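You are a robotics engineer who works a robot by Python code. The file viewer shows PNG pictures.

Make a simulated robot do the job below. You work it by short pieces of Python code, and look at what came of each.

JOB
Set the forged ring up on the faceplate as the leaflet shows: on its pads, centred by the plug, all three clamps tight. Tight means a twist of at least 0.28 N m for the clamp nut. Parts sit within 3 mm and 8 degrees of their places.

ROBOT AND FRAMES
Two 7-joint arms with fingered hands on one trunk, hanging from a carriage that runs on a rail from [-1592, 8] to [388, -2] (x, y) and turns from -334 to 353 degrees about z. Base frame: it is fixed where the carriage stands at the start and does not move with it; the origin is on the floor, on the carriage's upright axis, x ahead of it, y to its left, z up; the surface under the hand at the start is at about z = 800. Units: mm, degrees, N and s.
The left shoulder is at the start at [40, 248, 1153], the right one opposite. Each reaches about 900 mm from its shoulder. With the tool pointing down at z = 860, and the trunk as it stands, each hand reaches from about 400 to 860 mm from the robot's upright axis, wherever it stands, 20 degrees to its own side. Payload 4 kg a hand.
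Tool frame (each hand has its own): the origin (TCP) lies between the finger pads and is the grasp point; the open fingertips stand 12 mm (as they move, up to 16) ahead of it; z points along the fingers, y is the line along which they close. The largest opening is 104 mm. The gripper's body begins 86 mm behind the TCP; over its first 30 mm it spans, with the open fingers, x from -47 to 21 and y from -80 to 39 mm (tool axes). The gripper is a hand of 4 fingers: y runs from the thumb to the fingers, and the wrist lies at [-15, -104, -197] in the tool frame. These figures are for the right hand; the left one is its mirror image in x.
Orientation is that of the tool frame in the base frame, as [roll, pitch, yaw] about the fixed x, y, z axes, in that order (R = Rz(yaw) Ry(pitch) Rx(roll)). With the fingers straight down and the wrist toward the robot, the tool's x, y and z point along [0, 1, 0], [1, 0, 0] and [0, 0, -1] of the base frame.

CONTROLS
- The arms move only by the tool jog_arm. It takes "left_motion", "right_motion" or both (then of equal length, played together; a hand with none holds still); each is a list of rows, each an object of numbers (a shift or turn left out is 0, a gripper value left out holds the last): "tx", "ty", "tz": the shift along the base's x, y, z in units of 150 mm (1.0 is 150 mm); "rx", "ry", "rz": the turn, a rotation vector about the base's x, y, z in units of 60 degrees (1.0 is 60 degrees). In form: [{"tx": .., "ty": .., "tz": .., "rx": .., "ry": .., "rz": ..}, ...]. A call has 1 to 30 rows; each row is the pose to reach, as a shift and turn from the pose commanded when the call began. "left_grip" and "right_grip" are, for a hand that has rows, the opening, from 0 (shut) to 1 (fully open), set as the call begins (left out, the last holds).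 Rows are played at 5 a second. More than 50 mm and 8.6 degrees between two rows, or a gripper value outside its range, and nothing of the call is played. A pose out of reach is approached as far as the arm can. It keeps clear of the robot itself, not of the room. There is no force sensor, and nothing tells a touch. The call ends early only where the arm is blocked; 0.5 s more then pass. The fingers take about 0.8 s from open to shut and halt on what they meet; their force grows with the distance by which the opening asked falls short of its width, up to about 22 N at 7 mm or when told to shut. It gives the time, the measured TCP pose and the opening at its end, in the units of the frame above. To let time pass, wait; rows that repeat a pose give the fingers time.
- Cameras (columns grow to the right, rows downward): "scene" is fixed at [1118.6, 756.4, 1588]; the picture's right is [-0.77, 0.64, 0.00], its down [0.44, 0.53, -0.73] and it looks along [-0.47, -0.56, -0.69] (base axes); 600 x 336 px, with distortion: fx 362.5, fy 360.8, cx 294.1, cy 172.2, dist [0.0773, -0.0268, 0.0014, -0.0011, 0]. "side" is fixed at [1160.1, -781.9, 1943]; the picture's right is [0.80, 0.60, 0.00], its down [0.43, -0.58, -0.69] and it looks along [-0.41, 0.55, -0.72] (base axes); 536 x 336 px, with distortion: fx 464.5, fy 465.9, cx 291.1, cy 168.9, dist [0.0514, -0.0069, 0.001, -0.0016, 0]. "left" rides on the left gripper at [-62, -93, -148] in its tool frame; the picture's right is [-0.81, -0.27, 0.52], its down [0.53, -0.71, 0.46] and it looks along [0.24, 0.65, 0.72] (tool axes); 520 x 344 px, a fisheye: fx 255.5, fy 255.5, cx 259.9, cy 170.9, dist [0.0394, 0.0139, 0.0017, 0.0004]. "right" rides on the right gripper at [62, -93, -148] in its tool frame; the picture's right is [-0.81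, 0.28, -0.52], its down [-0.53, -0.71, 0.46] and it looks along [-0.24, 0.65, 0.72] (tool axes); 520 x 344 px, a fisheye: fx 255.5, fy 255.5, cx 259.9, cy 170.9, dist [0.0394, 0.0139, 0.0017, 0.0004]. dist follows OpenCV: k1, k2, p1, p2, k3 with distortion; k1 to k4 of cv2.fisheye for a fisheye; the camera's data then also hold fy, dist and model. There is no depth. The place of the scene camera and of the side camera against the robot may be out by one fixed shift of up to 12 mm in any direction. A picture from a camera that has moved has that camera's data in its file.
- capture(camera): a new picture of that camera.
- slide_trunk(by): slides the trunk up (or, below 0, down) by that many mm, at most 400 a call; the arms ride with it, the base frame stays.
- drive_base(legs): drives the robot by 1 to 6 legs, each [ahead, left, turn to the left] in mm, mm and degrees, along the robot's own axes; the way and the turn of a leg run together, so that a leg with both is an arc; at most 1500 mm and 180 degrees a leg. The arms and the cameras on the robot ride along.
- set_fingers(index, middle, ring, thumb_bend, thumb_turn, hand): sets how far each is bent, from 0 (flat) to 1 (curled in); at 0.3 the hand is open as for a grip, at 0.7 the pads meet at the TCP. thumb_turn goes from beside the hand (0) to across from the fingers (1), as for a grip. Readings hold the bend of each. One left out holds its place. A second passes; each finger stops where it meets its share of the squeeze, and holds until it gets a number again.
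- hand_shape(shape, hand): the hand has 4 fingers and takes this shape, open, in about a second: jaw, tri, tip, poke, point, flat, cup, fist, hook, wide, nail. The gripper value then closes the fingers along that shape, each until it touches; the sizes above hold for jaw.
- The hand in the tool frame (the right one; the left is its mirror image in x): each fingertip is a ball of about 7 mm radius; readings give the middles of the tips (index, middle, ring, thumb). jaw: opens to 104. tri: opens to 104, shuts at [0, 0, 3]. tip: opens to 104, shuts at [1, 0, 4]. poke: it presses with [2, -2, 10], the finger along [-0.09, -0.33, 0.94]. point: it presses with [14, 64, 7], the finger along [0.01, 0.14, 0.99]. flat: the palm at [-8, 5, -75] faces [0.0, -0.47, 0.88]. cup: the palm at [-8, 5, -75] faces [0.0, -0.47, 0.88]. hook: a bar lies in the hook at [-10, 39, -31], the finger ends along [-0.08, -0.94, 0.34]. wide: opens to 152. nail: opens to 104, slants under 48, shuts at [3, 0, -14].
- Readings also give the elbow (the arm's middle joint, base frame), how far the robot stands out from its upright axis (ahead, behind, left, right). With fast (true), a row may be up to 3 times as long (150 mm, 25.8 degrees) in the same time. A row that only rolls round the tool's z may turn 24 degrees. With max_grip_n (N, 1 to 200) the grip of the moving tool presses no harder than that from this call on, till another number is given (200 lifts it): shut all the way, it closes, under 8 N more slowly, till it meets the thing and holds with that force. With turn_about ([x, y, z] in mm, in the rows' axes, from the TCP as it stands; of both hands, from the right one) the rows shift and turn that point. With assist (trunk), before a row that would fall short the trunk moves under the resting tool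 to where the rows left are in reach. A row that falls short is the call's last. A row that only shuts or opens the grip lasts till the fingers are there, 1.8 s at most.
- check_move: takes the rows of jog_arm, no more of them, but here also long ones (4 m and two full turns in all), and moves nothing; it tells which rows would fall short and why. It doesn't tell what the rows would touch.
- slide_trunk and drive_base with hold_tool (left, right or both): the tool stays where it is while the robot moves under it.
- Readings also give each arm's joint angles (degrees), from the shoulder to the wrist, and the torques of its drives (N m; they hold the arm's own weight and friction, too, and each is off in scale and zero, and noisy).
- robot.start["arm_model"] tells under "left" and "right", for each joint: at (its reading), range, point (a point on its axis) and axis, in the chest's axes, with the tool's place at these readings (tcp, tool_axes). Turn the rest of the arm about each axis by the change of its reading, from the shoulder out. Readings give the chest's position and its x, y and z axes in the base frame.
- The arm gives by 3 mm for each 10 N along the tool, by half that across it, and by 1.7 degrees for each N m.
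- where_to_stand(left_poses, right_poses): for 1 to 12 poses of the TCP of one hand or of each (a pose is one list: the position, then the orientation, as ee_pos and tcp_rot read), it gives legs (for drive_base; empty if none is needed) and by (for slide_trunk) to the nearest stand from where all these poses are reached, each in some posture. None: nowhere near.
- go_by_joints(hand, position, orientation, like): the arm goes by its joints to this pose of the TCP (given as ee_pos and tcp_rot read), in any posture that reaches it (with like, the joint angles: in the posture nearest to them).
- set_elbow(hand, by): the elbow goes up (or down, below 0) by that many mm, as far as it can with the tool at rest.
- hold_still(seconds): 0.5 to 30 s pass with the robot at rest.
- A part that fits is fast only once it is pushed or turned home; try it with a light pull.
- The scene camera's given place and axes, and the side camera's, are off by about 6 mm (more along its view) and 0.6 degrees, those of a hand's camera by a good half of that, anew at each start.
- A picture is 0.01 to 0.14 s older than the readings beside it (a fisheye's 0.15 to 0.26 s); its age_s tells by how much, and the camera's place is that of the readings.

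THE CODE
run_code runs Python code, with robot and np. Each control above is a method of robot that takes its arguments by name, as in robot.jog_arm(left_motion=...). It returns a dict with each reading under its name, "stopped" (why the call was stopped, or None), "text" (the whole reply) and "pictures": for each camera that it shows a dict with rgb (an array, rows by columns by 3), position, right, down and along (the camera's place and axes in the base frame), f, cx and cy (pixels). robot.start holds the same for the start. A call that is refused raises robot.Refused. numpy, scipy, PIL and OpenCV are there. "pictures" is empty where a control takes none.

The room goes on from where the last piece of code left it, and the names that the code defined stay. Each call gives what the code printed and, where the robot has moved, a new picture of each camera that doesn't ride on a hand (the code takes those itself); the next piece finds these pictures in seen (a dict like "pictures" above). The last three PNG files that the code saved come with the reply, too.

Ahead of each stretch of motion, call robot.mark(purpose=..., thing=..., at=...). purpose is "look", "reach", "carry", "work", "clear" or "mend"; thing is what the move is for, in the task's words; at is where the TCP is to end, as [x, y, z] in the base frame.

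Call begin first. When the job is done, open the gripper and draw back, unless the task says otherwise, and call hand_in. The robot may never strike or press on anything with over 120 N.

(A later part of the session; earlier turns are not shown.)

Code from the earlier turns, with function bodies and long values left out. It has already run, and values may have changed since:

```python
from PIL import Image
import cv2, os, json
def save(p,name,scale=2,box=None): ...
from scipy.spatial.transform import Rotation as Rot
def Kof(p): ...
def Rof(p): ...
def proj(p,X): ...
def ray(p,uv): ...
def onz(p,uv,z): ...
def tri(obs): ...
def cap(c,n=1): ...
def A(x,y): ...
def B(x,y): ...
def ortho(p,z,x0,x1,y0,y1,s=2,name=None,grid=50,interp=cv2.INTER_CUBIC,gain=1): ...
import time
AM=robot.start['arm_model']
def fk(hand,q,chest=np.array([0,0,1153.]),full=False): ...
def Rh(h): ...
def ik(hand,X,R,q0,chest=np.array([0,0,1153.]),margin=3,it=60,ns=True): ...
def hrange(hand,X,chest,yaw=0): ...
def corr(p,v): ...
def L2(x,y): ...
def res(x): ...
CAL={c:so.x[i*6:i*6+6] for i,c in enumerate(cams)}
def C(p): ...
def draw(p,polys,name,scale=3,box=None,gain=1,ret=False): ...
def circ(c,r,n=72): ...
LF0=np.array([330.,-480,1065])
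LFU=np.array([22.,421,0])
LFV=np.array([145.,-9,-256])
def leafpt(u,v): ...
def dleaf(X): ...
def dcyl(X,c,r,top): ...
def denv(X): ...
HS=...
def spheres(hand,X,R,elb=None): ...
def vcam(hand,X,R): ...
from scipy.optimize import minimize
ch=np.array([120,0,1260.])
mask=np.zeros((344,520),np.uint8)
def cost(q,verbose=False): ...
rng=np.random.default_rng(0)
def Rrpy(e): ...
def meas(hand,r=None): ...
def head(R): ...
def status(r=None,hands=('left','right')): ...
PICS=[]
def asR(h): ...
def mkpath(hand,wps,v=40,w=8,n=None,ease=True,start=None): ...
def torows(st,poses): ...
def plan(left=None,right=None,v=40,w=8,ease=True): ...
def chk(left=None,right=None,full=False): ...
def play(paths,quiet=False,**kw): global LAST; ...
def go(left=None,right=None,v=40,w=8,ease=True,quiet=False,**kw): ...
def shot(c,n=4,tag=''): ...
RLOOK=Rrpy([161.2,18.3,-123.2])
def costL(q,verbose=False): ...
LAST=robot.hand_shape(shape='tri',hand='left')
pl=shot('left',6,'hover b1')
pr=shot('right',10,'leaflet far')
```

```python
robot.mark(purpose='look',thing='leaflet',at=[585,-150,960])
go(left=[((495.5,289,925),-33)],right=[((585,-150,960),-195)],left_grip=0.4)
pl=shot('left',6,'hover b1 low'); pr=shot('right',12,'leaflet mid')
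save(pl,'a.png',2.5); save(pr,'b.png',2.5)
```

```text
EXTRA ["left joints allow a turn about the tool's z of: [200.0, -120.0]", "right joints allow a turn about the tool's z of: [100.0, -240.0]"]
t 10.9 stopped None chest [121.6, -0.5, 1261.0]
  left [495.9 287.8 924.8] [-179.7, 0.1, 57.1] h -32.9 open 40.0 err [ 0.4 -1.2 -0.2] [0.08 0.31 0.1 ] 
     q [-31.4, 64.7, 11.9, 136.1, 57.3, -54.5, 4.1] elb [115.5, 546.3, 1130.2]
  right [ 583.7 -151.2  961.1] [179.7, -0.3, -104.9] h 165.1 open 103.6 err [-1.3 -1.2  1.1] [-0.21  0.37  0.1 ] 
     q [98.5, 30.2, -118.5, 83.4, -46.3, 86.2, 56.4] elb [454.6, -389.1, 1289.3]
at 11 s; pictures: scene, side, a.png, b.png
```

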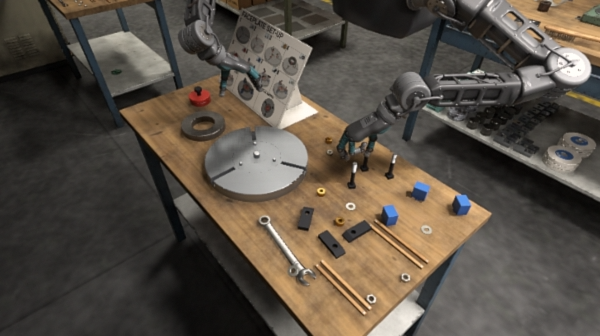

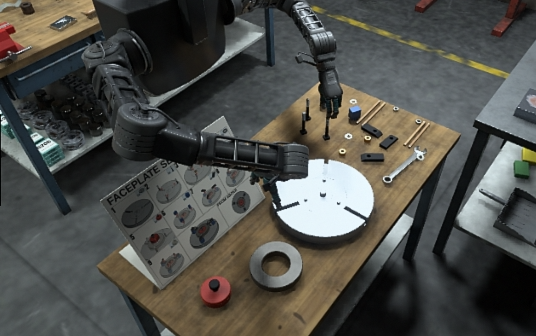

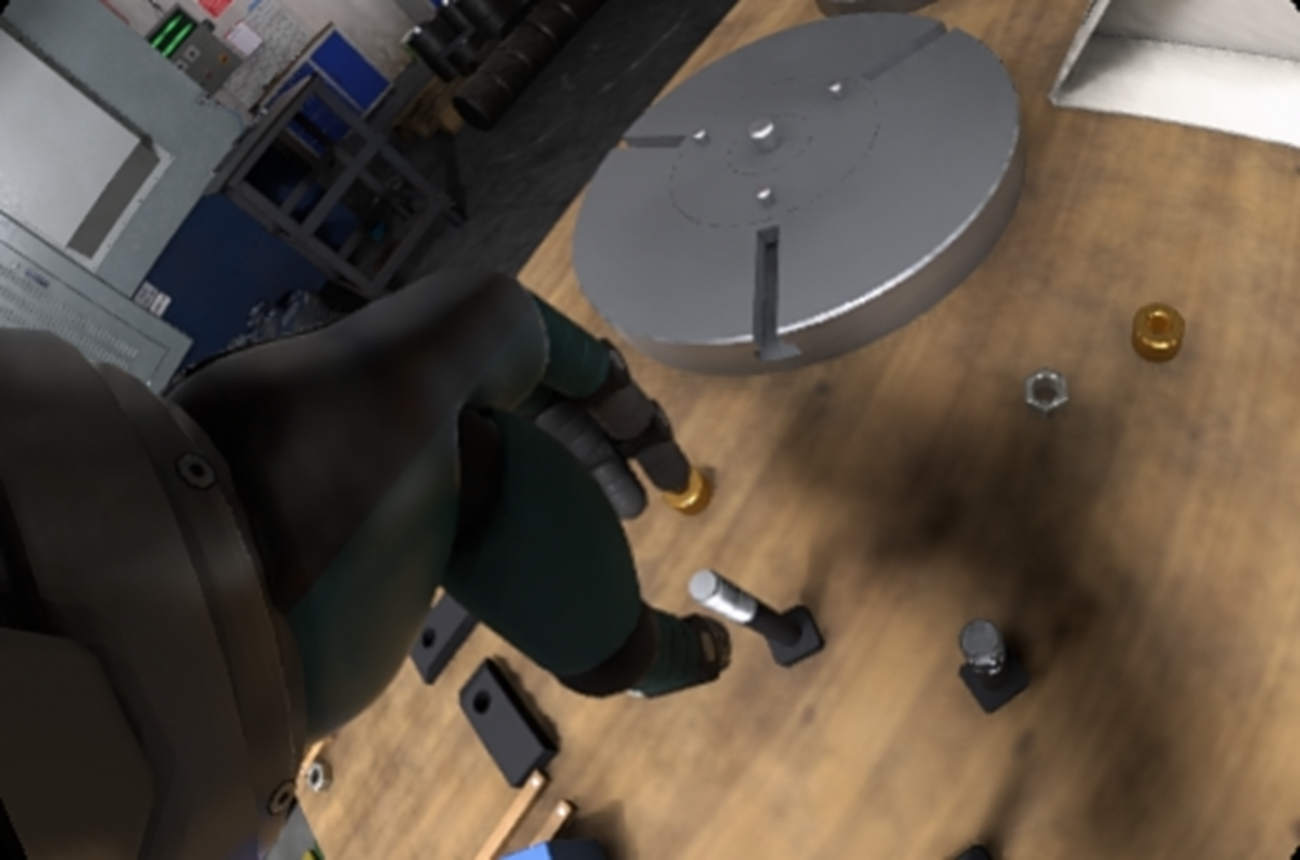

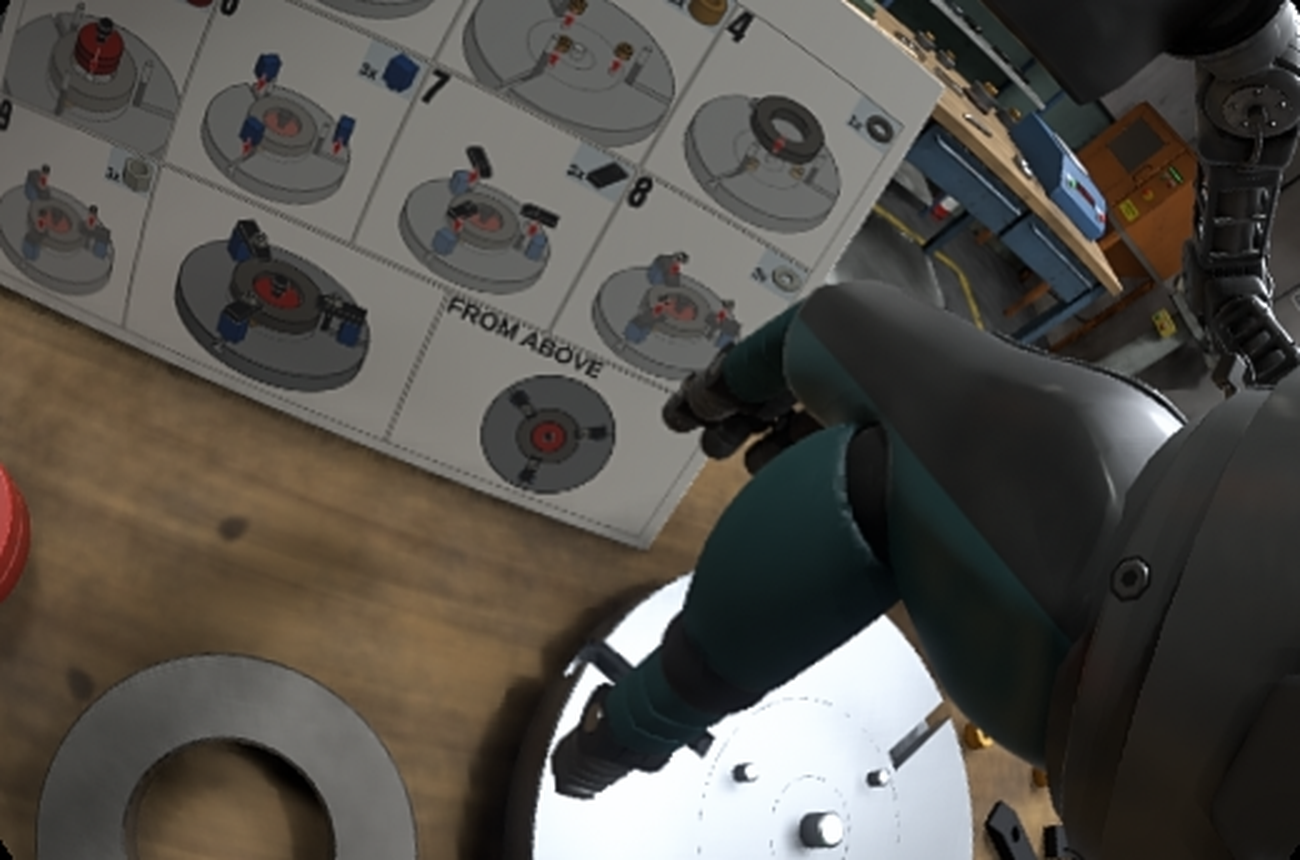

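```python
def zoom(p,box,scale,name,gain=1): draw(p,[],name,scale,box,gain)
a=draw(pl,[],None,10,(280,80,340,160),1.3,True); b=draw(pr,[],None,10,(210,235,300,315),1.3,True)
Image.fromarray(np.hstack([a,b])).save('a.png')
def leafimg(p,u0,u1,v0,v1,s,name=None,gain=1.5):
    uu=u0+(np.arange(int((u1-u0)*s))+.5)/s; vv=v0+(np.arange(int((v1-v0)*s))+.5)/s
    U,V=np.meshgrid(uu,vv); X=LF0+U.ravel()[:,None]*LFU/1400+V.ravel()[:,None]*LFV/1000
    uv=proj(p,X).astype(np.float32).reshape(U.shape+(2,))
    im=cv2.remap(p['rgb'],uv[...,0].copy(),uv[...,1].copy(),cv2.INTER_LANCZOS4)
    im=np.clip(im*gain,0,255).astype(np.uint8)
    if name: Image.fromarray(im).save(name)
    return im
leafimg(C(pr),-30,1430,-30,1050,1,'b.png',1.8)
leafimg(C(PICS[9]),-30,1430,-30,1050,1,'c.png',1.8);
```

```text
at 11 s; pictures: a.png, b.png, c.png
```

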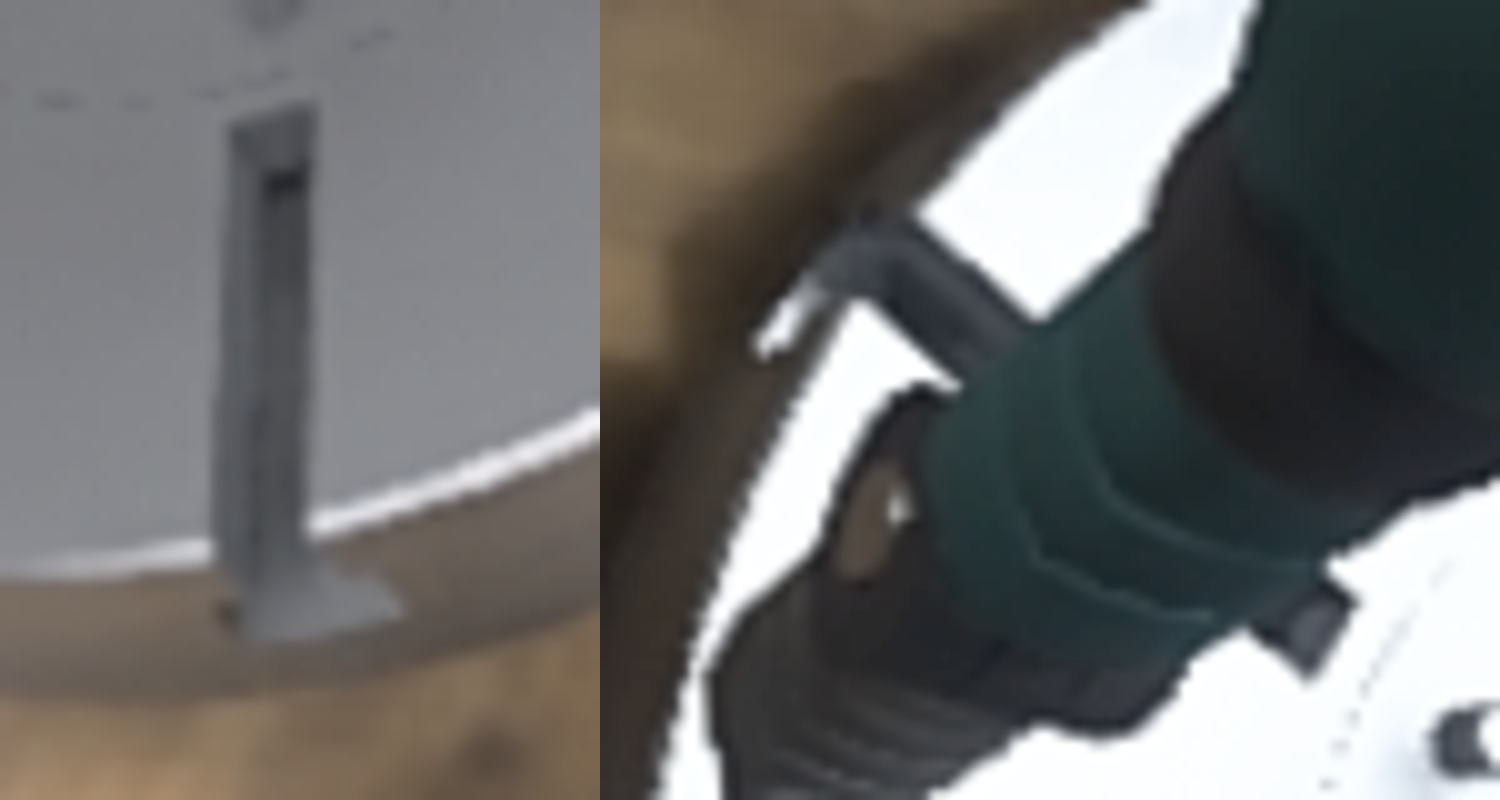

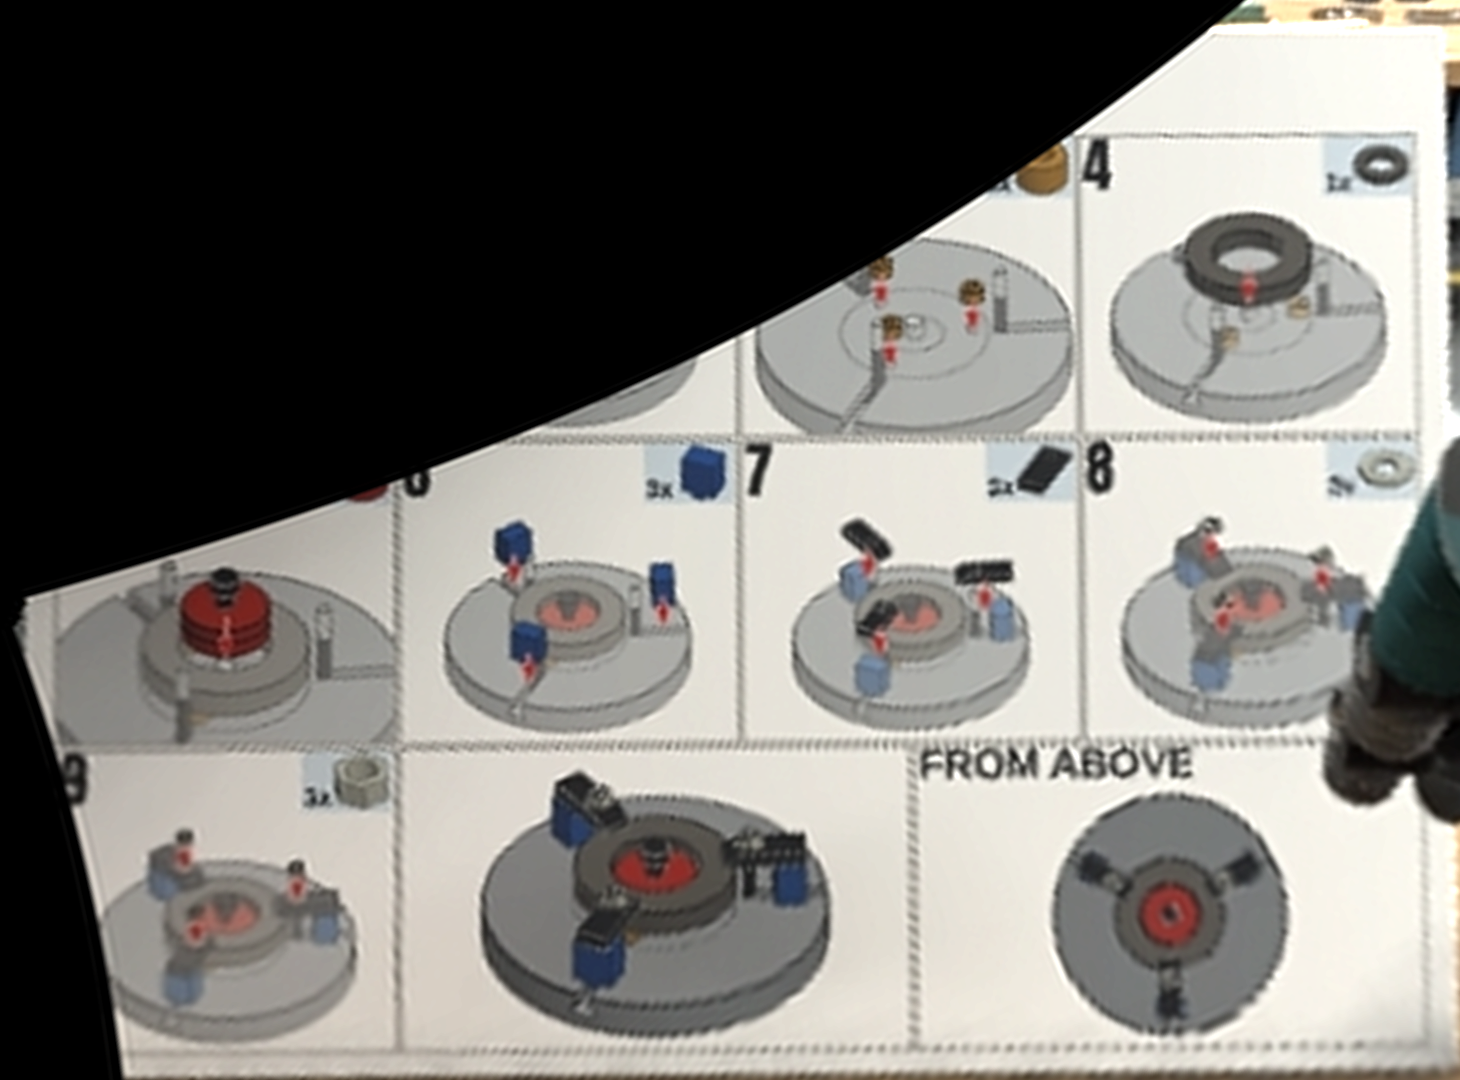

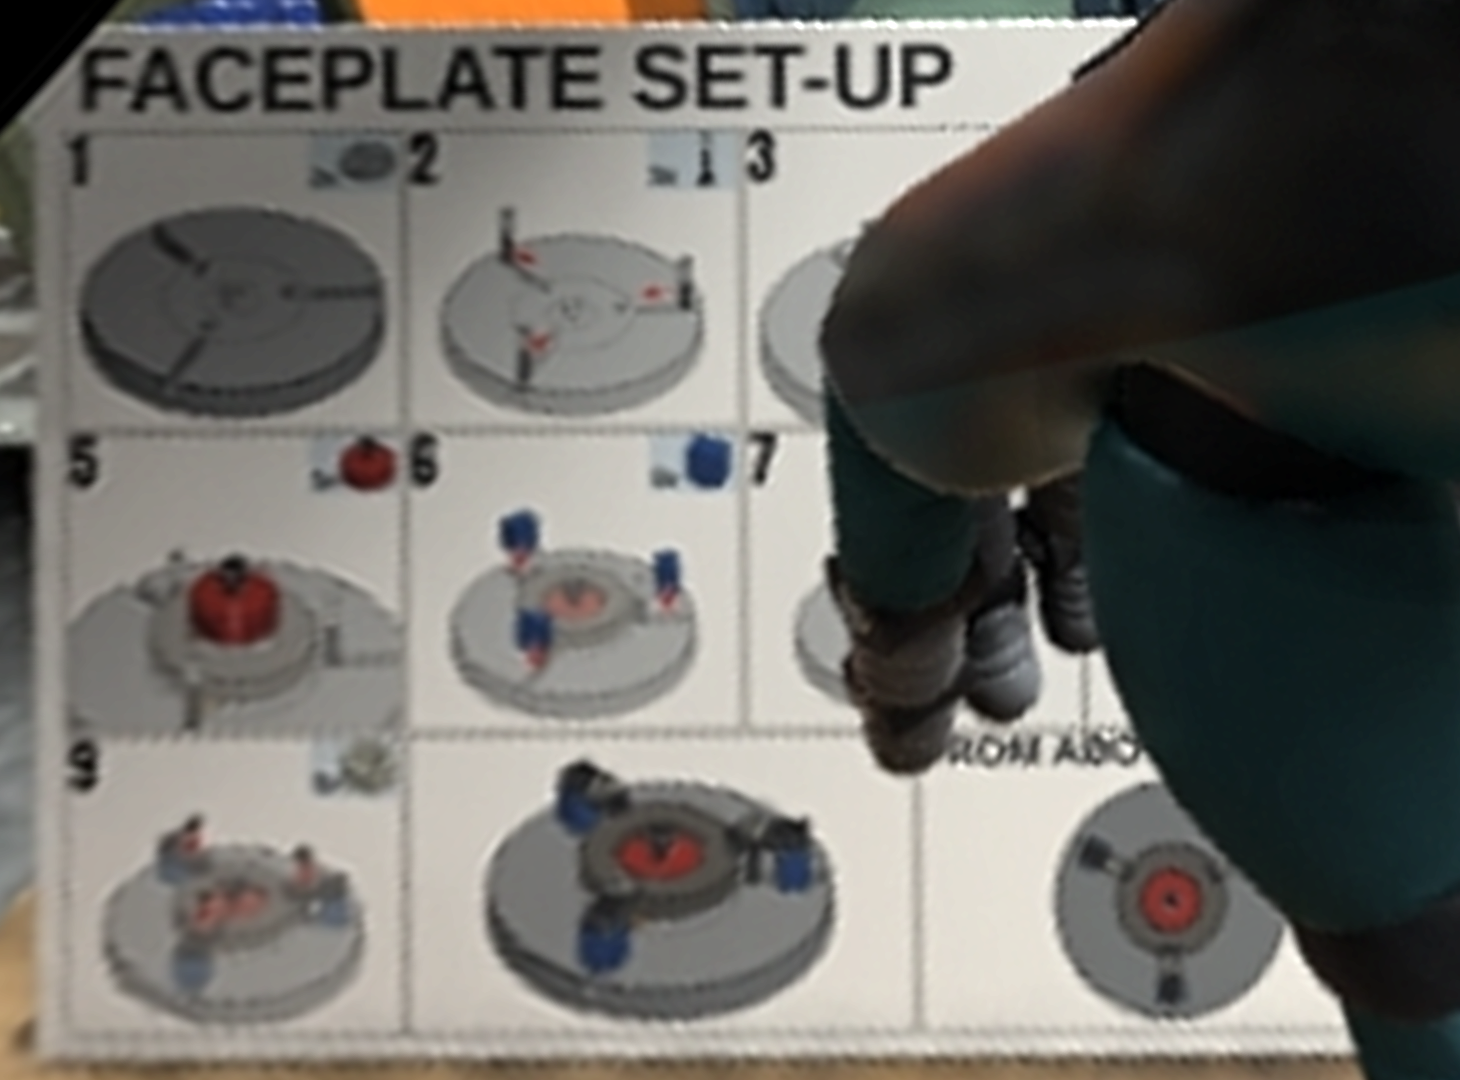

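```python
HS0=HS.copy()
HS=np.array([[6,25,3,9],[-28,25,0,9],[0,-25,2,9],[5,45,-25,14],[-30,45,-25,14],[0,25,-70,24],[-28,25,-70,24],[0,-42,-35,16],[0,-40,-80,25],[-12,-10,-100,36],[-12,-45,-120,40],[-15,-70,-150,45],[-15,-104,-197,60],[62,-93,-148,28]],float)
def cost(q,verbose=False):
    X,R,axs,ptsj=fk('right',q,ch,True); p=vcam('right',X,R)
    c=0; out=[]
    for (u,v,wt) in ((1140,880,1),(625,880,1)):
        uv=proj(p,[leafpt(u,v),leafpt(u+135,v),leafpt(u,v+115),leafpt(u-135,v),leafpt(u,v-115)])
        a=np.linalg.norm(uv[1]-uv[3]); b=np.linalg.norm(uv[2]-uv[4]); out.append((uv[0],round(a),round(b)))
        c-=wt*np.log(a*b)
        c+=wt*0.003*np.sum(np.maximum(0,8-uv)**2+np.maximum(0,uv-[245,336])**2)
    S,r=spheres('right',X,R,ptsj[3]); cl=denv(S)-r
    c+=0.02*np.sum(np.maximum(0,30-cl)**2)
    rg=np.array(AM['right']['range']); c+=0.01*np.sum(np.maximum(0,rg[:,0]+12-q)**2+np.maximum(0,q-rg[:,1]+12)**2)
    c+=0.6*(1+R[2,2])+1e-5*(ptsj[3][2]-1230)**2
    if verbose: print(round(c,2),X,Rot.from_matrix(R).as_euler('xyz',degrees=True),'q',q.round(),out,cl.min(),'cam',p['position'],'elb',ptsj[3])
    return c
rs=[]
for k in range(4):
    q=np.array(LAST['right_joint angles'])+rng.normal(0,8*k,7)
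    s=minimize(cost,q,method='BFGS',options=dict(maxiter=150)); rs.append(s); cost(s.x,True)
```

```text
-18.22 [ 526.36 -155.98  863.81] [ 149.69   22.31 -125.45] q [  87.   34. -135.   74.   -9.   82.   20.] [(array([222.29, 185.55]), 64, 76), (array([66.52, 59.61]), 149, 129)] 29.735620541557857 cam [ 601.54 -317.6   915.06] elb [ 439.44 -411.85 1223.08]
-18.22 [ 526.36 -155.98  863.81] [ 149.69   22.31 -125.45] q [  87.   34. -135.   74.   -9.   82.   20.] [(array([222.29, 185.55]), 64, 76), (array([66.52, 59.61]), 149, 129)] 29.7356422054672 cam [ 601.53 -317.6   915.06] elb [ 439.44 -411.85 1223.08]
-18.22 [ 526.34 -155.19  864.58] [ 150.36   22.47 -124.8 ] q [  87.   34. -134.   74.  -10.   82.   21.] [(array([221.85, 185.37]), 64, 76), (array([65.86, 59.12]), 148, 128)] 29.834360117626723 cam [ 602.1  -316.07  917.25] elb [ 438.9  -412.95 1223.9 ]
-18.03 [ 532.89 -188.61  844.25] [ 171.66   -7.94 -166.81] q [  80.   54. -114.   94.  -43.   52.   91.] [(array([222.83, 150.22]), 65, 70), (array([ 65.67, 282.32]), 151, 100)] 29.700839910764785 cam [ 516.87 -308.93  984.48] elb [ 368.76 -493.46 1209.89]
at 11 s; pictures: none, as the robot has not moved
```

```python
RL=Rrpy([152,21,-125]); XL=np.array([535,-155,874.])
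t=chk(right=[(XL,RL)]); print(t)
if 'every row' in t:
    robot.mark(purpose='look',thing='leaflet',at=XL.tolist())
    go(right=[(XL,RL)],v=25,w=6,right_grip=0.3)
    pr=shot('right',16,'leaflet near'); save(pr,'a.png',2.5)
    leafimg(C(pr),380,1430,400,1050,1.5,'b.png',1.8)
```

```text
every row is in reach
EXTRA ["right joints allow a turn about the tool's z of: [320.0, -310.0]"]
t 13.2 stopped None chest [121.3, -1.0, 1263.5]
  right [ 534.4 -153.9  873.9] [151.9, 21.1, -124.9] h 156.0 open 30.7 err [-0.6  1.1 -0.1] [0.14 0.02 0.14] 
     q [76.0, 40.7, -112.0, 74.8, -26.9, 84.3, 33.6] elb [413.6, -439.3, 1187.3]
at 13 s; pictures: scene, side, a.png, b.png
```

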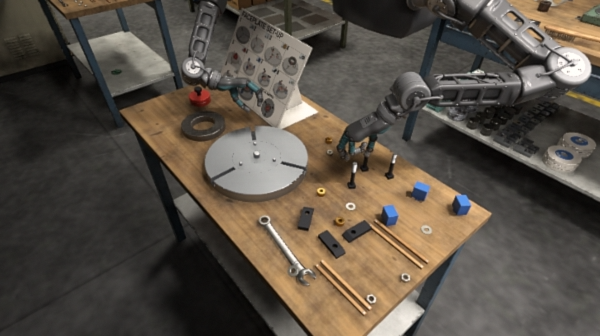

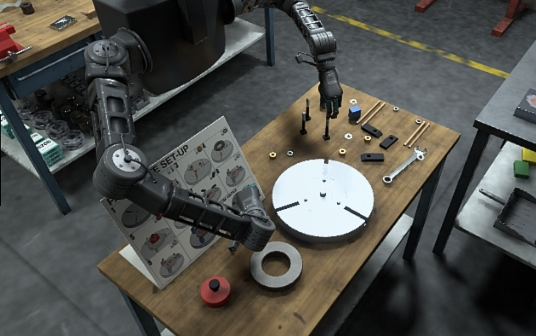

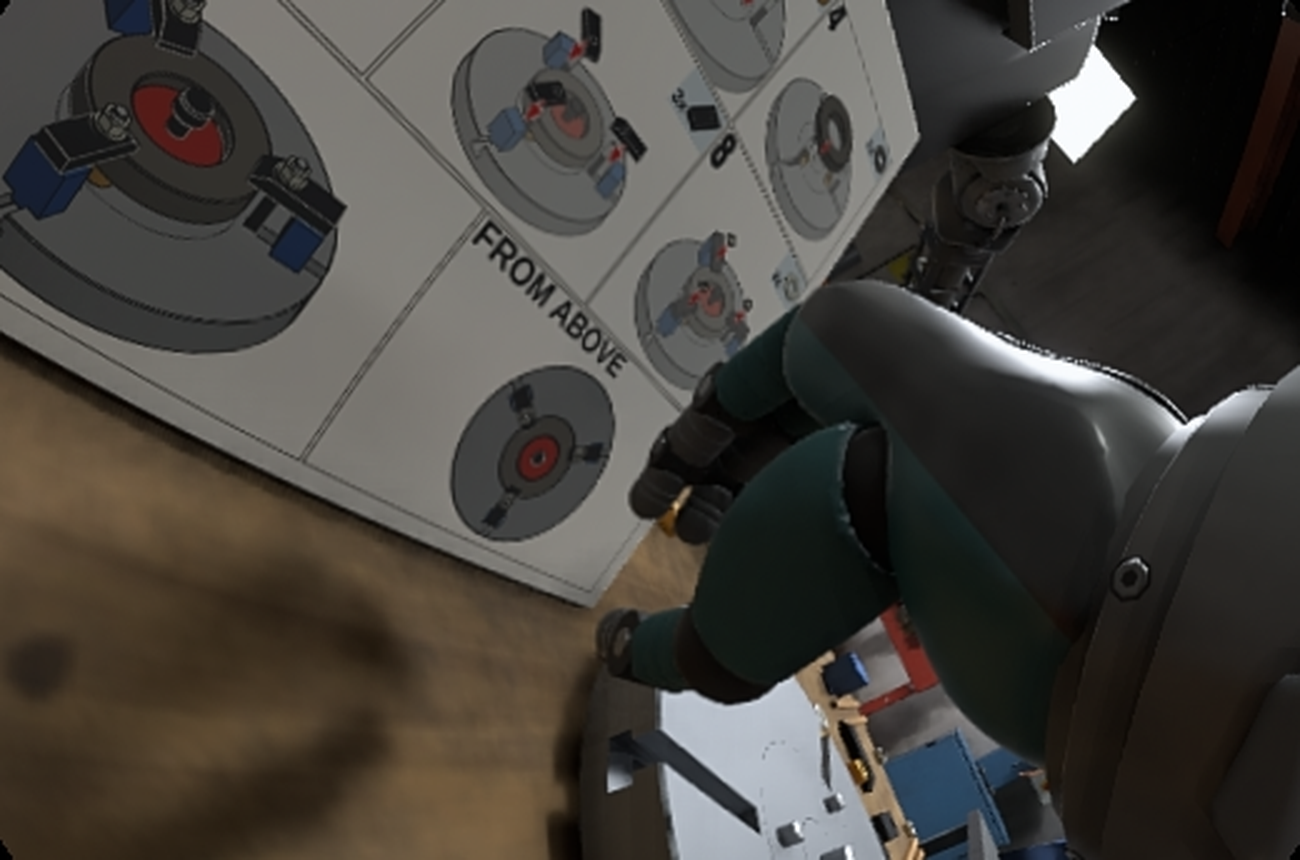

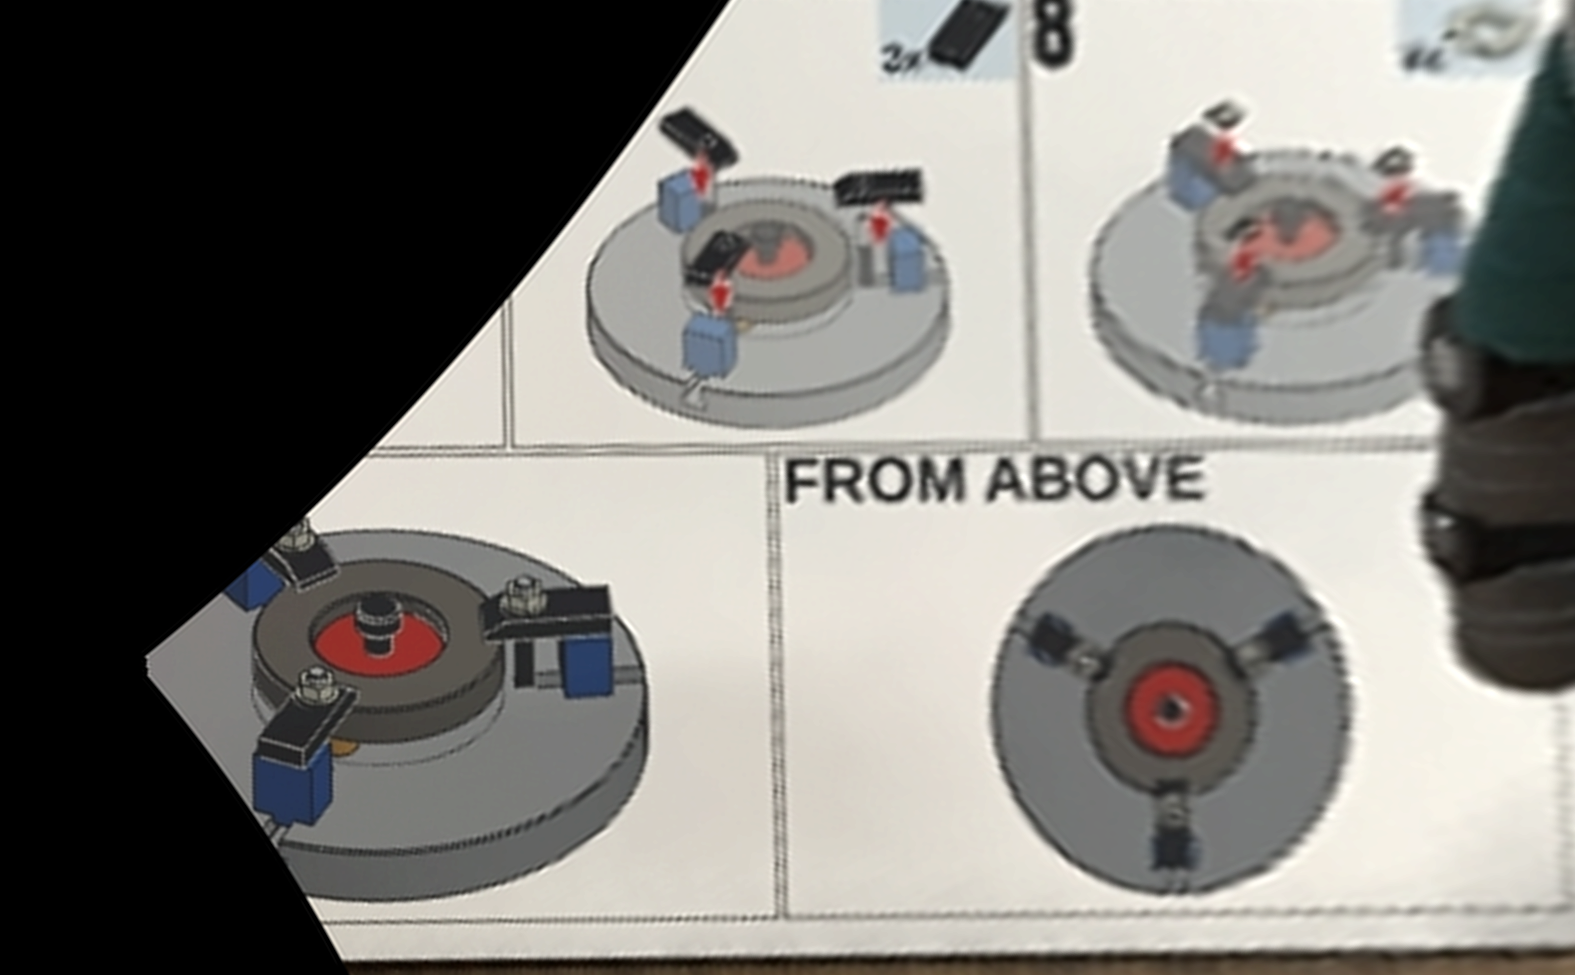

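```python
leafimg(C(pr),500,840,720,1010,4.5,'a.png',2.0)
zoom(pr,(225,265,345,344),12,'b.png',1.8)
```

```text
at 13 s; pictures: a.png, b.png
```

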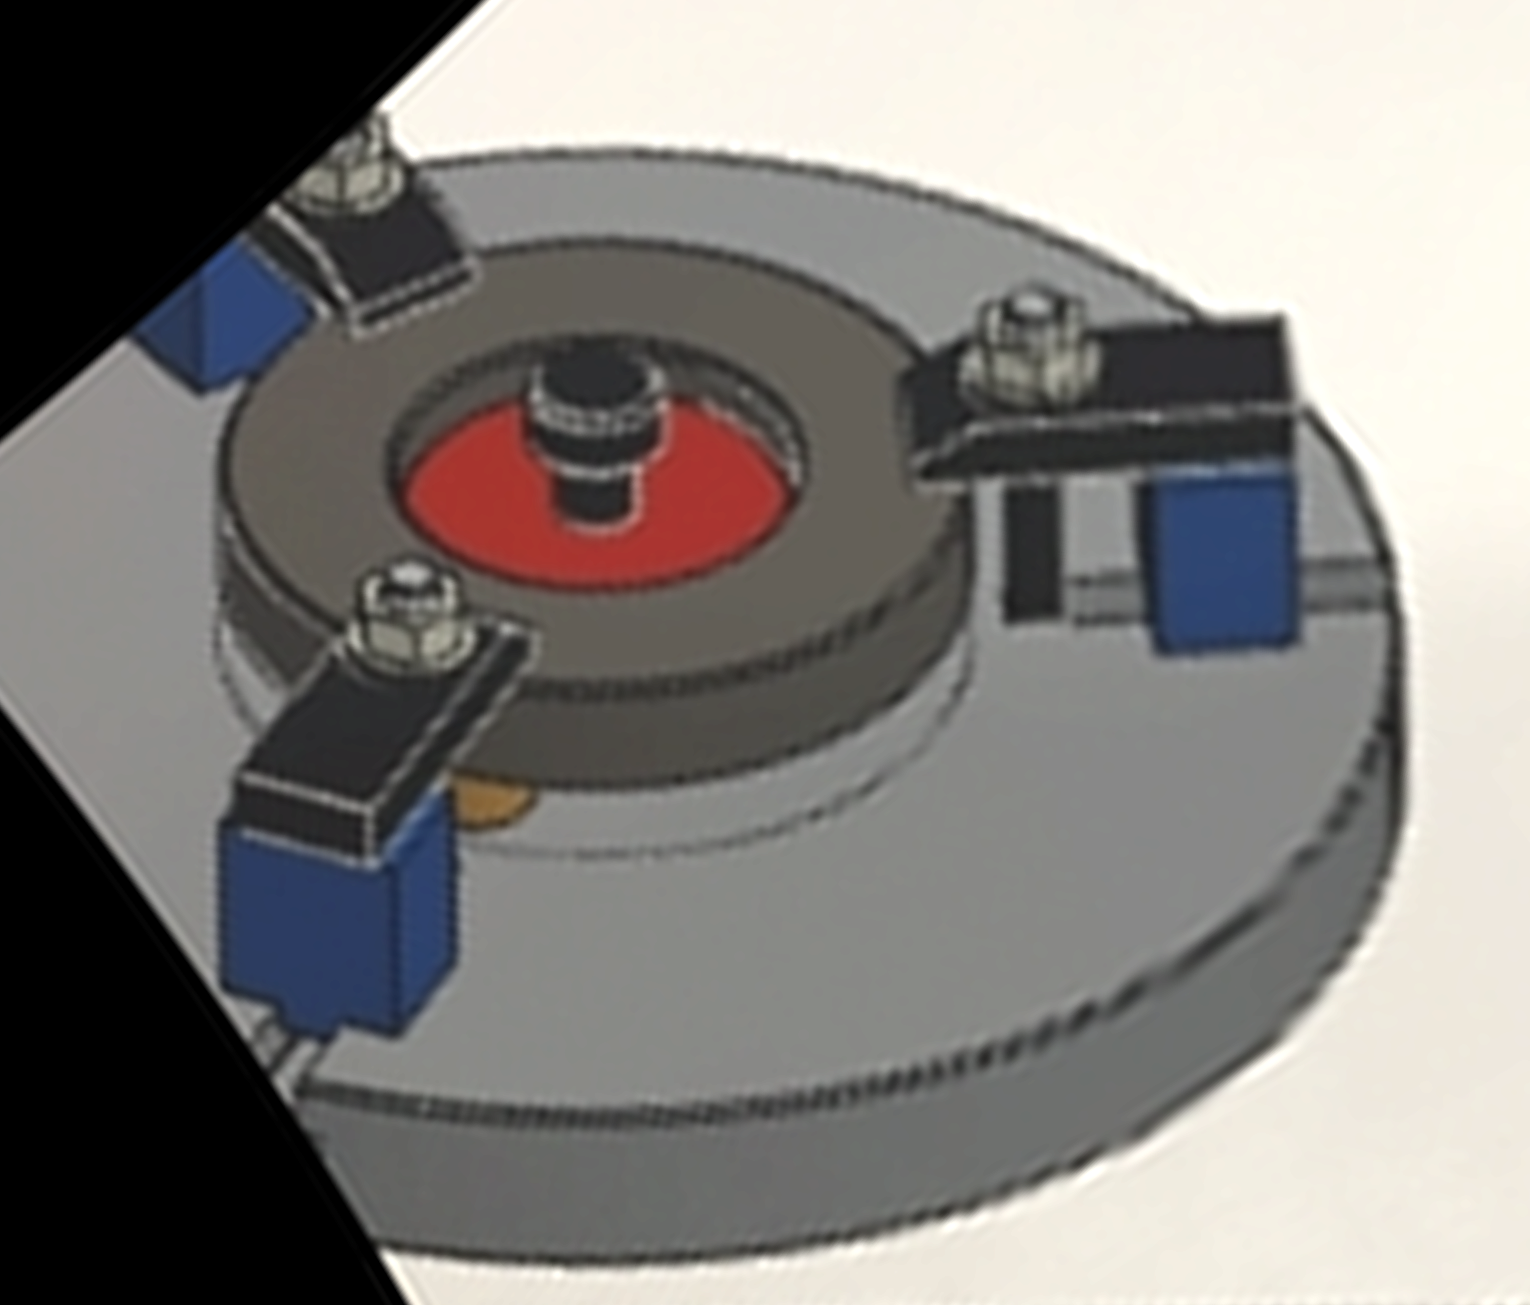

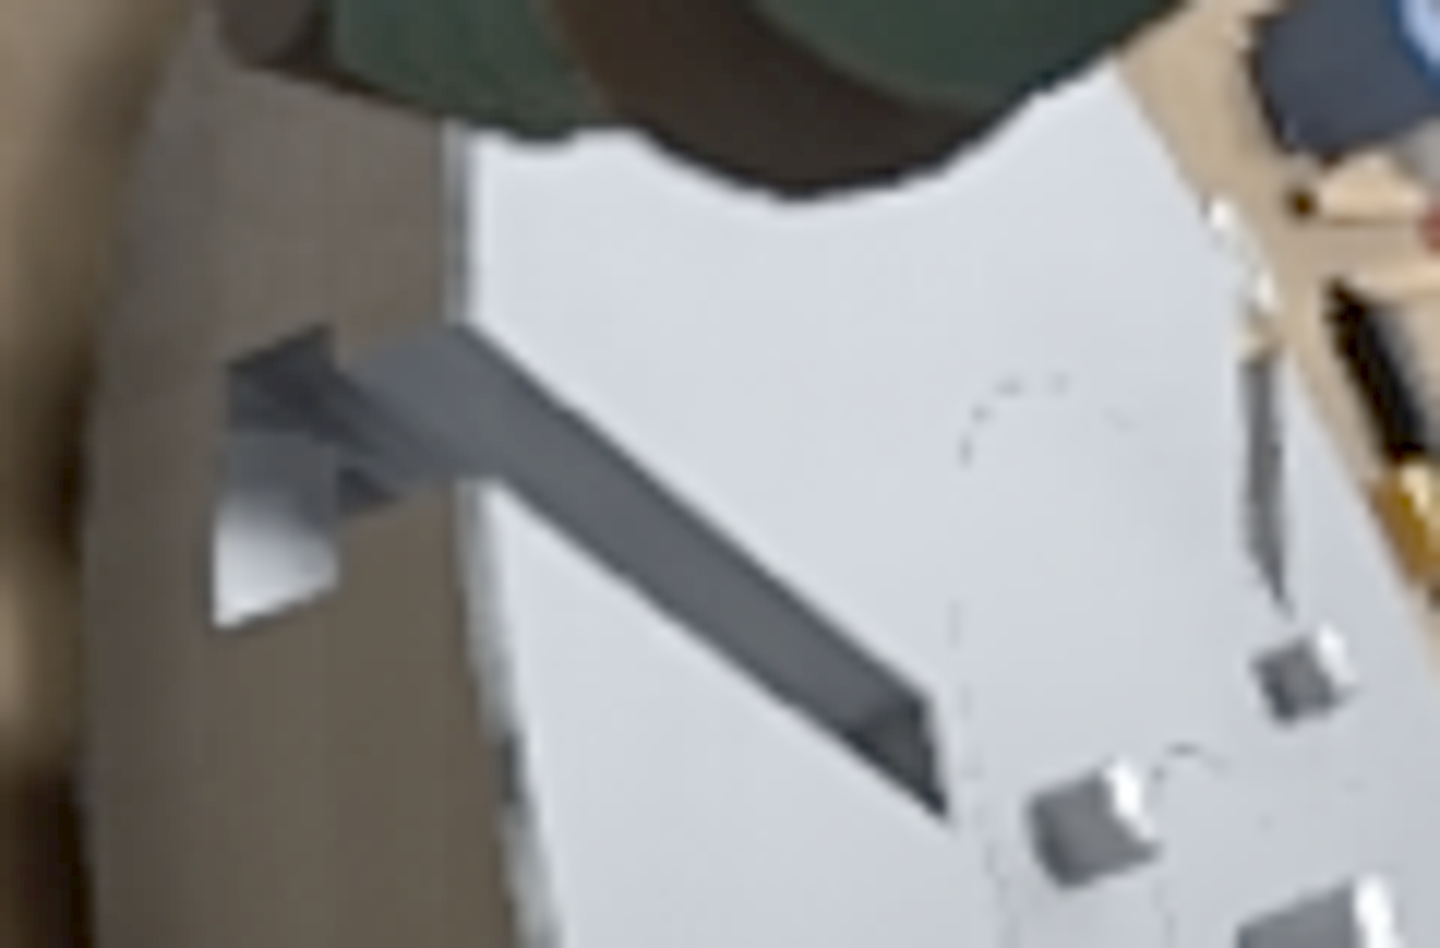

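```python
from scipy import ndimage as ndi
MT0={'left':(np.array([-61.8,-93.3,-147.8]),Rof(dict(right=[-0.8099,-0.2762,0.5176],down=[0.5339,-0.7126,0.4551],along=[0.2431,0.6449,0.7246])))}
MT0['right']=(MT0['left'][0]*[-1,1,1],np.diag([-1,1,1])@MT0['left'][1]@np.diag([-1,1,1]))
for c in MT0:
    ts=[p['meas'][1].T@(p['position']-p['meas'][0]) for p in PICS if p['cam']==c]; print(c,np.mean(ts,0),np.std(ts,0))
MC={'left':np.zeros(6),'right':np.zeros(6)}
def rv(w): return Rot.from_rotvec(np.radians(w)).as_matrix()
def prior(p):
    if 'prior' not in p:
        t,M=MT0[p['cam']]; Rm=p['meas'][1]; Rc=Rof(p).T@M
        R=Rot.from_matrix([Rm,Rc]).mean().as_matrix()
        Xs=[p['meas'][0],p['position']-R@t,p['cmd'][0]]; w=np.array([1,1,p.get('wcmd',1.2)])
        p['prior']=(w@np.array(Xs)/w.sum(),R); p['d']=np.zeros(6)
    return p['prior']
def toolpose(p,d=None):
    X,R=prior(p); d=p['d'] if d is None else d
    return X+d[:3],rv(d[3:])@R
def camfrom(p,X,R,mc=None):
    t,M=MT0[p['cam']]; mc=MC[p['cam']] if mc is None else mc
    q={k:p[k] for k in ('rgb','f','fy','cx','cy','dist','model','cam')}
    q['position']=X+R@(t+mc[:3]); q['right'],q['down'],q['along']=M@rv(mc[3:]).T@R.T
    return q
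def C(p,d=None,mc=None):
    if p['cam'] not in MT0: return corr(p,CAL[p['cam']])
    return camfrom(p,*toolpose(p,d),mc)
ZT=800.
GX,GY=np.meshgrid(np.arange(280,866)+0.,np.arange(-596,598)+0.,indexing='ij')
GP=np.c_[GX.ravel(),GY.ravel(),np.full(GX.size,800.)]
def box3(c,a,b,ang,z0,z1):
    R=rv([0,0,ang]); return np.array([R@[i*a/2,j*b/2,0]+[c[0],c[1],z] for i in(-1,1) for j in(-1,1) for z in (z0,z1)])
def cyl3(c,r,z0,z1): return np.r_[circ((c[0],c[1],z0),r,24),circ((c[0],c[1],z1),r,24)]
OBST={'fp':cyl3((654,30),164,800,835),'st1':box3((750,497),34,175,0,800,810),'st2':box3((557,506),38,180,0,800,810),
 'pad1':cyl3((586,252),16,800,816),'pad2':cyl3((621,363),16,800,816),'pad3':cyl3((401,94),16,800,816),
 'ring':cyl3((682,-262),80,800,830),'plug':cyl3((605,-406),45,800,835),'span':box3((787,335),50,250,-5,800,812),
 'leaf':np.array([[280,-60,800],[510,-60,800],[490,-500,800],[280,-500,800],[353,-55,1070],[330,-484,1070.]])}
def woodmask(p,cp):
    f=cv2.GaussianBlur(p['rgb'].astype(np.float32),(0,0),0.7)+1
    g=f[...,1]/f[...,0]; b=f[...,2]/f[...,0]
    m=((g>0.62)&(g<0.9)&(b>0.3)&(b<0.76)&(f[...,0]>28)&(f[...,0]<250)).astype(np.uint8)
    hm=mask if p['cam']=='right' else mask[:,::-1]
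    hm2=np.zeros_like(mask); cv2.fillPoly(hm2,[np.array([(310,125),(330,108),(360,108),(480,160),(520,150),(520,344),(415,344),(350,250),(340,170)])],1)
    m[(hm2 if p['cam']=='right' else hm2[:,::-1])>0]=0
    for k,o in OBST.items():
        dd=(o-cp['position'])@Rof(cp)[2]
        sh=o.copy(); t=np.minimum((800-cp['position'][2])/np.minimum(o[:,2]-cp['position'][2],-5),20); sh=cp['position']+(o-cp['position'])*t[:,None]
        yield_=cv2.convexHull(np.float32(sh[:,:2]))[:,0]
        p.setdefault('_sh',{})[k]=yield_
    return cv2.erode(m,np.ones((5,5),np.uint8),borderValue=0)
def texmap(p):
    cp=C(p); p['_sh']={}; m=woodmask(p,cp)
    uv=proj(cp,GP).astype(np.float32).reshape(GX.shape+(2,)); U=uv[...,0].copy(); V=uv[...,1].copy()
    ok=(((GP-cp['position'])@Rof(cp)[2])>0).reshape(GX.shape)
    g=np.log(p['rgb'].astype(np.float32)@np.float32([.45,.45,.1])+3)
    I=cv2.remap(g,U,V,cv2.INTER_CUBIC); M=(cv2.remap(m,U,V,cv2.INTER_NEAREST)*ok).astype(np.uint8)
    for k,s in p['_sh'].items(): cv2.fillPoly(M,[np.int32(np.c_[s[:,1]+596,s[:,0]-280])],0)
    M=cv2.erode(M,np.ones((3,3),np.uint8)).astype(np.float32)
    nb=lambda s: cv2.GaussianBlur(I*M,(0,0),s)/(cv2.GaussianBlur(M,(0,0),s)+1e-4)
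    Hh=(nb(1.2)-nb(5))*M
    Ux,Uy=np.gradient(U); Vx,Vy=np.gradient(V)
    resn=1/np.sqrt(np.abs(Ux*Vy-Uy*Vx)+1e-9)
    p['tex']=dict(H=Hh.astype(np.float32),M=cv2.erode(M,np.ones((5,5),np.uint8))>0,res=resn.astype(np.float16),cp=cp)
def lk(a,ma,Hb,Mb,i,j,h,rad=5):
    # shift d with Hb(x+d)=a(x)
    if i-h-rad<0 or j-h-rad<0 or i+h+rad>=Hb.shape[0] or j+h+rad>=Hb.shape[1]: rad=min(i-h,j-h,Hb.shape[0]-1-i-h,Hb.shape[1]-1-j-h,rad)
    if rad<2: return None
    big=Hb[i-h-rad:i+h+rad+1,j-h-rad:j+h+rad+1]; bm=Mb[i-h-rad:i+h+rad+1,j-h-rad:j+h+rad+1]
    cc=cv2.matchTemplate(big,a*ma,cv2.TM_CCORR_NORMED); k=np.unravel_index(np.argmax(cc),cc.shape); d=np.array(k,float)-rad
    ii,jj=np.mgrid[0:2*h+1,0:2*h+1].astype(np.float32); ga=np.gradient(a)
    for it in range(6):
        b=cv2.remap(big,jj+np.float32(rad+d[1]),ii+np.float32(rad+d[0]),cv2.INTER_CUBIC); m=ma&(cv2.remap(bm.astype(np.uint8),jj+np.float32(rad+d[1]),ii+np.float32(rad+d[0]),cv2.INTER_NEAREST)>0)
        if m.mean()<0.45: return None
        av=a[m]; bv=b[m]; s=np.linalg.norm(av)/(np.linalg.norm(bv)+1e-9); gb=np.gradient(b*s)
        G=np.c_[(ga[0]+gb[0])[m],(ga[1]+gb[1])[m]]/2; e=av-bv*s; Hs=G.T@G
        d+=np.clip(np.linalg.solve(Hs+1e-9*np.eye(2),G.T@e),-1,1)
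    ncc=av@bv*s/(av@av)
    if ncc<0.6 or np.abs(d).max()>rad: return None
    cov=np.linalg.inv(Hs)*np.mean(e**2)*30+0.08**2*np.eye(2)
    return d,np.linalg.cholesky(np.linalg.inv(cov)).T,ncc
def matches(ps,refs=None,h=18,st=24,rad=5,nref=1):
    out=[]
    for i in range(h+3,GX.shape[0]-h-3,st):
        for j in range(h+3,GX.shape[1]-h-3,st):
            sl=(slice(i-h,i+h+1),slice(j-h,j+h+1))
            good=lambda L:[p for p in L if p['tex']['M'][i,j] and p['tex']['res'][i,j]<2.6 and p['tex']['M'][sl].mean()>0.55]
            g=good(ps)
            if not g: continue
            gr=sorted(good(refs) if refs is not None else g,key=lambda p:p['tex']['res'][i,j])[:nref]
            for r in gr:
                for p in g:
                    if p is r: continue
                    m=lk(r['tex']['H'][sl],r['tex']['M'][sl],p['tex']['H'],p['tex']['M'],i,j,h,rad)
                    if m is None: continue
                    X=np.array([GX[i,j],GY[i,j],800.])
                    out.append((r['id'],proj(r['tex']['cp'],X)[0],p['id'],proj(p['tex']['cp'],X+[m[0][0],m[0][1],0])[0],m[1],m[2],m[0]))
    return out
HP=[p for p in PICS if p['cam'] in MT0]
t0=time.time()
for p in HP: texmap(p)
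MM=matches(HP,rad=7); print(len(MM),time.time()-t0)
from collections import Counter
for k,n in Counter((m[0],m[2]) for m in MM).items():
    d=np.array([m[6] for m in MM if (m[0],m[2])==k]); print(k,n,np.median(d,0),d.std(0),np.mean([m[5] for m in MM if (m[0],m[2])==k]).round(2))
Image.fromarray(np.clip(128+1500*np.vstack([PICS[10]['tex']['H'][::-1,::-1],PICS[9]['tex']['H'][::-1,::-1]]),0,255).astype(np.uint8)).save('a.png')
```

```text
left [ -62.03  -93.47 -148.24] [0.63 0.61 1.2 ]
right [  62.22  -92.44 -149.61] [0.76 1.36 0.75]
541 2.9608683586120605
(8, 4) 13 [ 3.59 -0.97] [1.04 1.1 ] 0.94
(10, 4) 94 [ 2.71 -2.14] [0.57 0.93] 0.87
(10, 8) 138 [-0.69 -0.2 ] [0.5  0.69] 0.9
(10, 0) 99 [ 0.03 -2.49] [0.32 0.67] 0.88
(8, 0) 12 [ 0.6  -1.76] [0.35 0.76] 0.94
(0, 4) 29 [2.38 1.22] [0.28 0.64] 0.96
(1, 0) 10 [-1.99 -1.45] [1.25 0.65] 0.93
(1, 4) 13 [ 0.08 -1.01] [0.79 0.93] 0.9
(1, 8) 10 [-3.08  0.45] [1.2  0.45] 0.89
(1, 10) 7 [-1.8  1.1] [0.85 0.37] 0.9
(10, 1) 9 [ 2.24 -1.09] [0.72 0.43] 0.84
(11, 9) 20 [-3.63  3.22] [0.3  0.26] 0.97
(12, 9) 17 [-3.36  3.79] [1.03 0.62] 0.82
(12, 11) 18 [-0.   -0.06] [0.68 0.61] 0.85
(4, 0) 11 [-3.76 -1.08] [0.37 0.51] 0.97
(9, 1) 1 [-6.59 -3.98] [0. 0.] 0.9
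(1, 5) 11 [0.74 1.42] [0.17 0.19] 0.96
(5, 4) 1 [-0.99 -2.09] [0. 0.] 0.92
(9, 5) 13 [-6.56 -3.69] [2.64 1.23] 0.9
(5, 1) 15 [-1.04 -1.62] [0.07 0.31] 0.98
at 13 s; pictures: a.png
```

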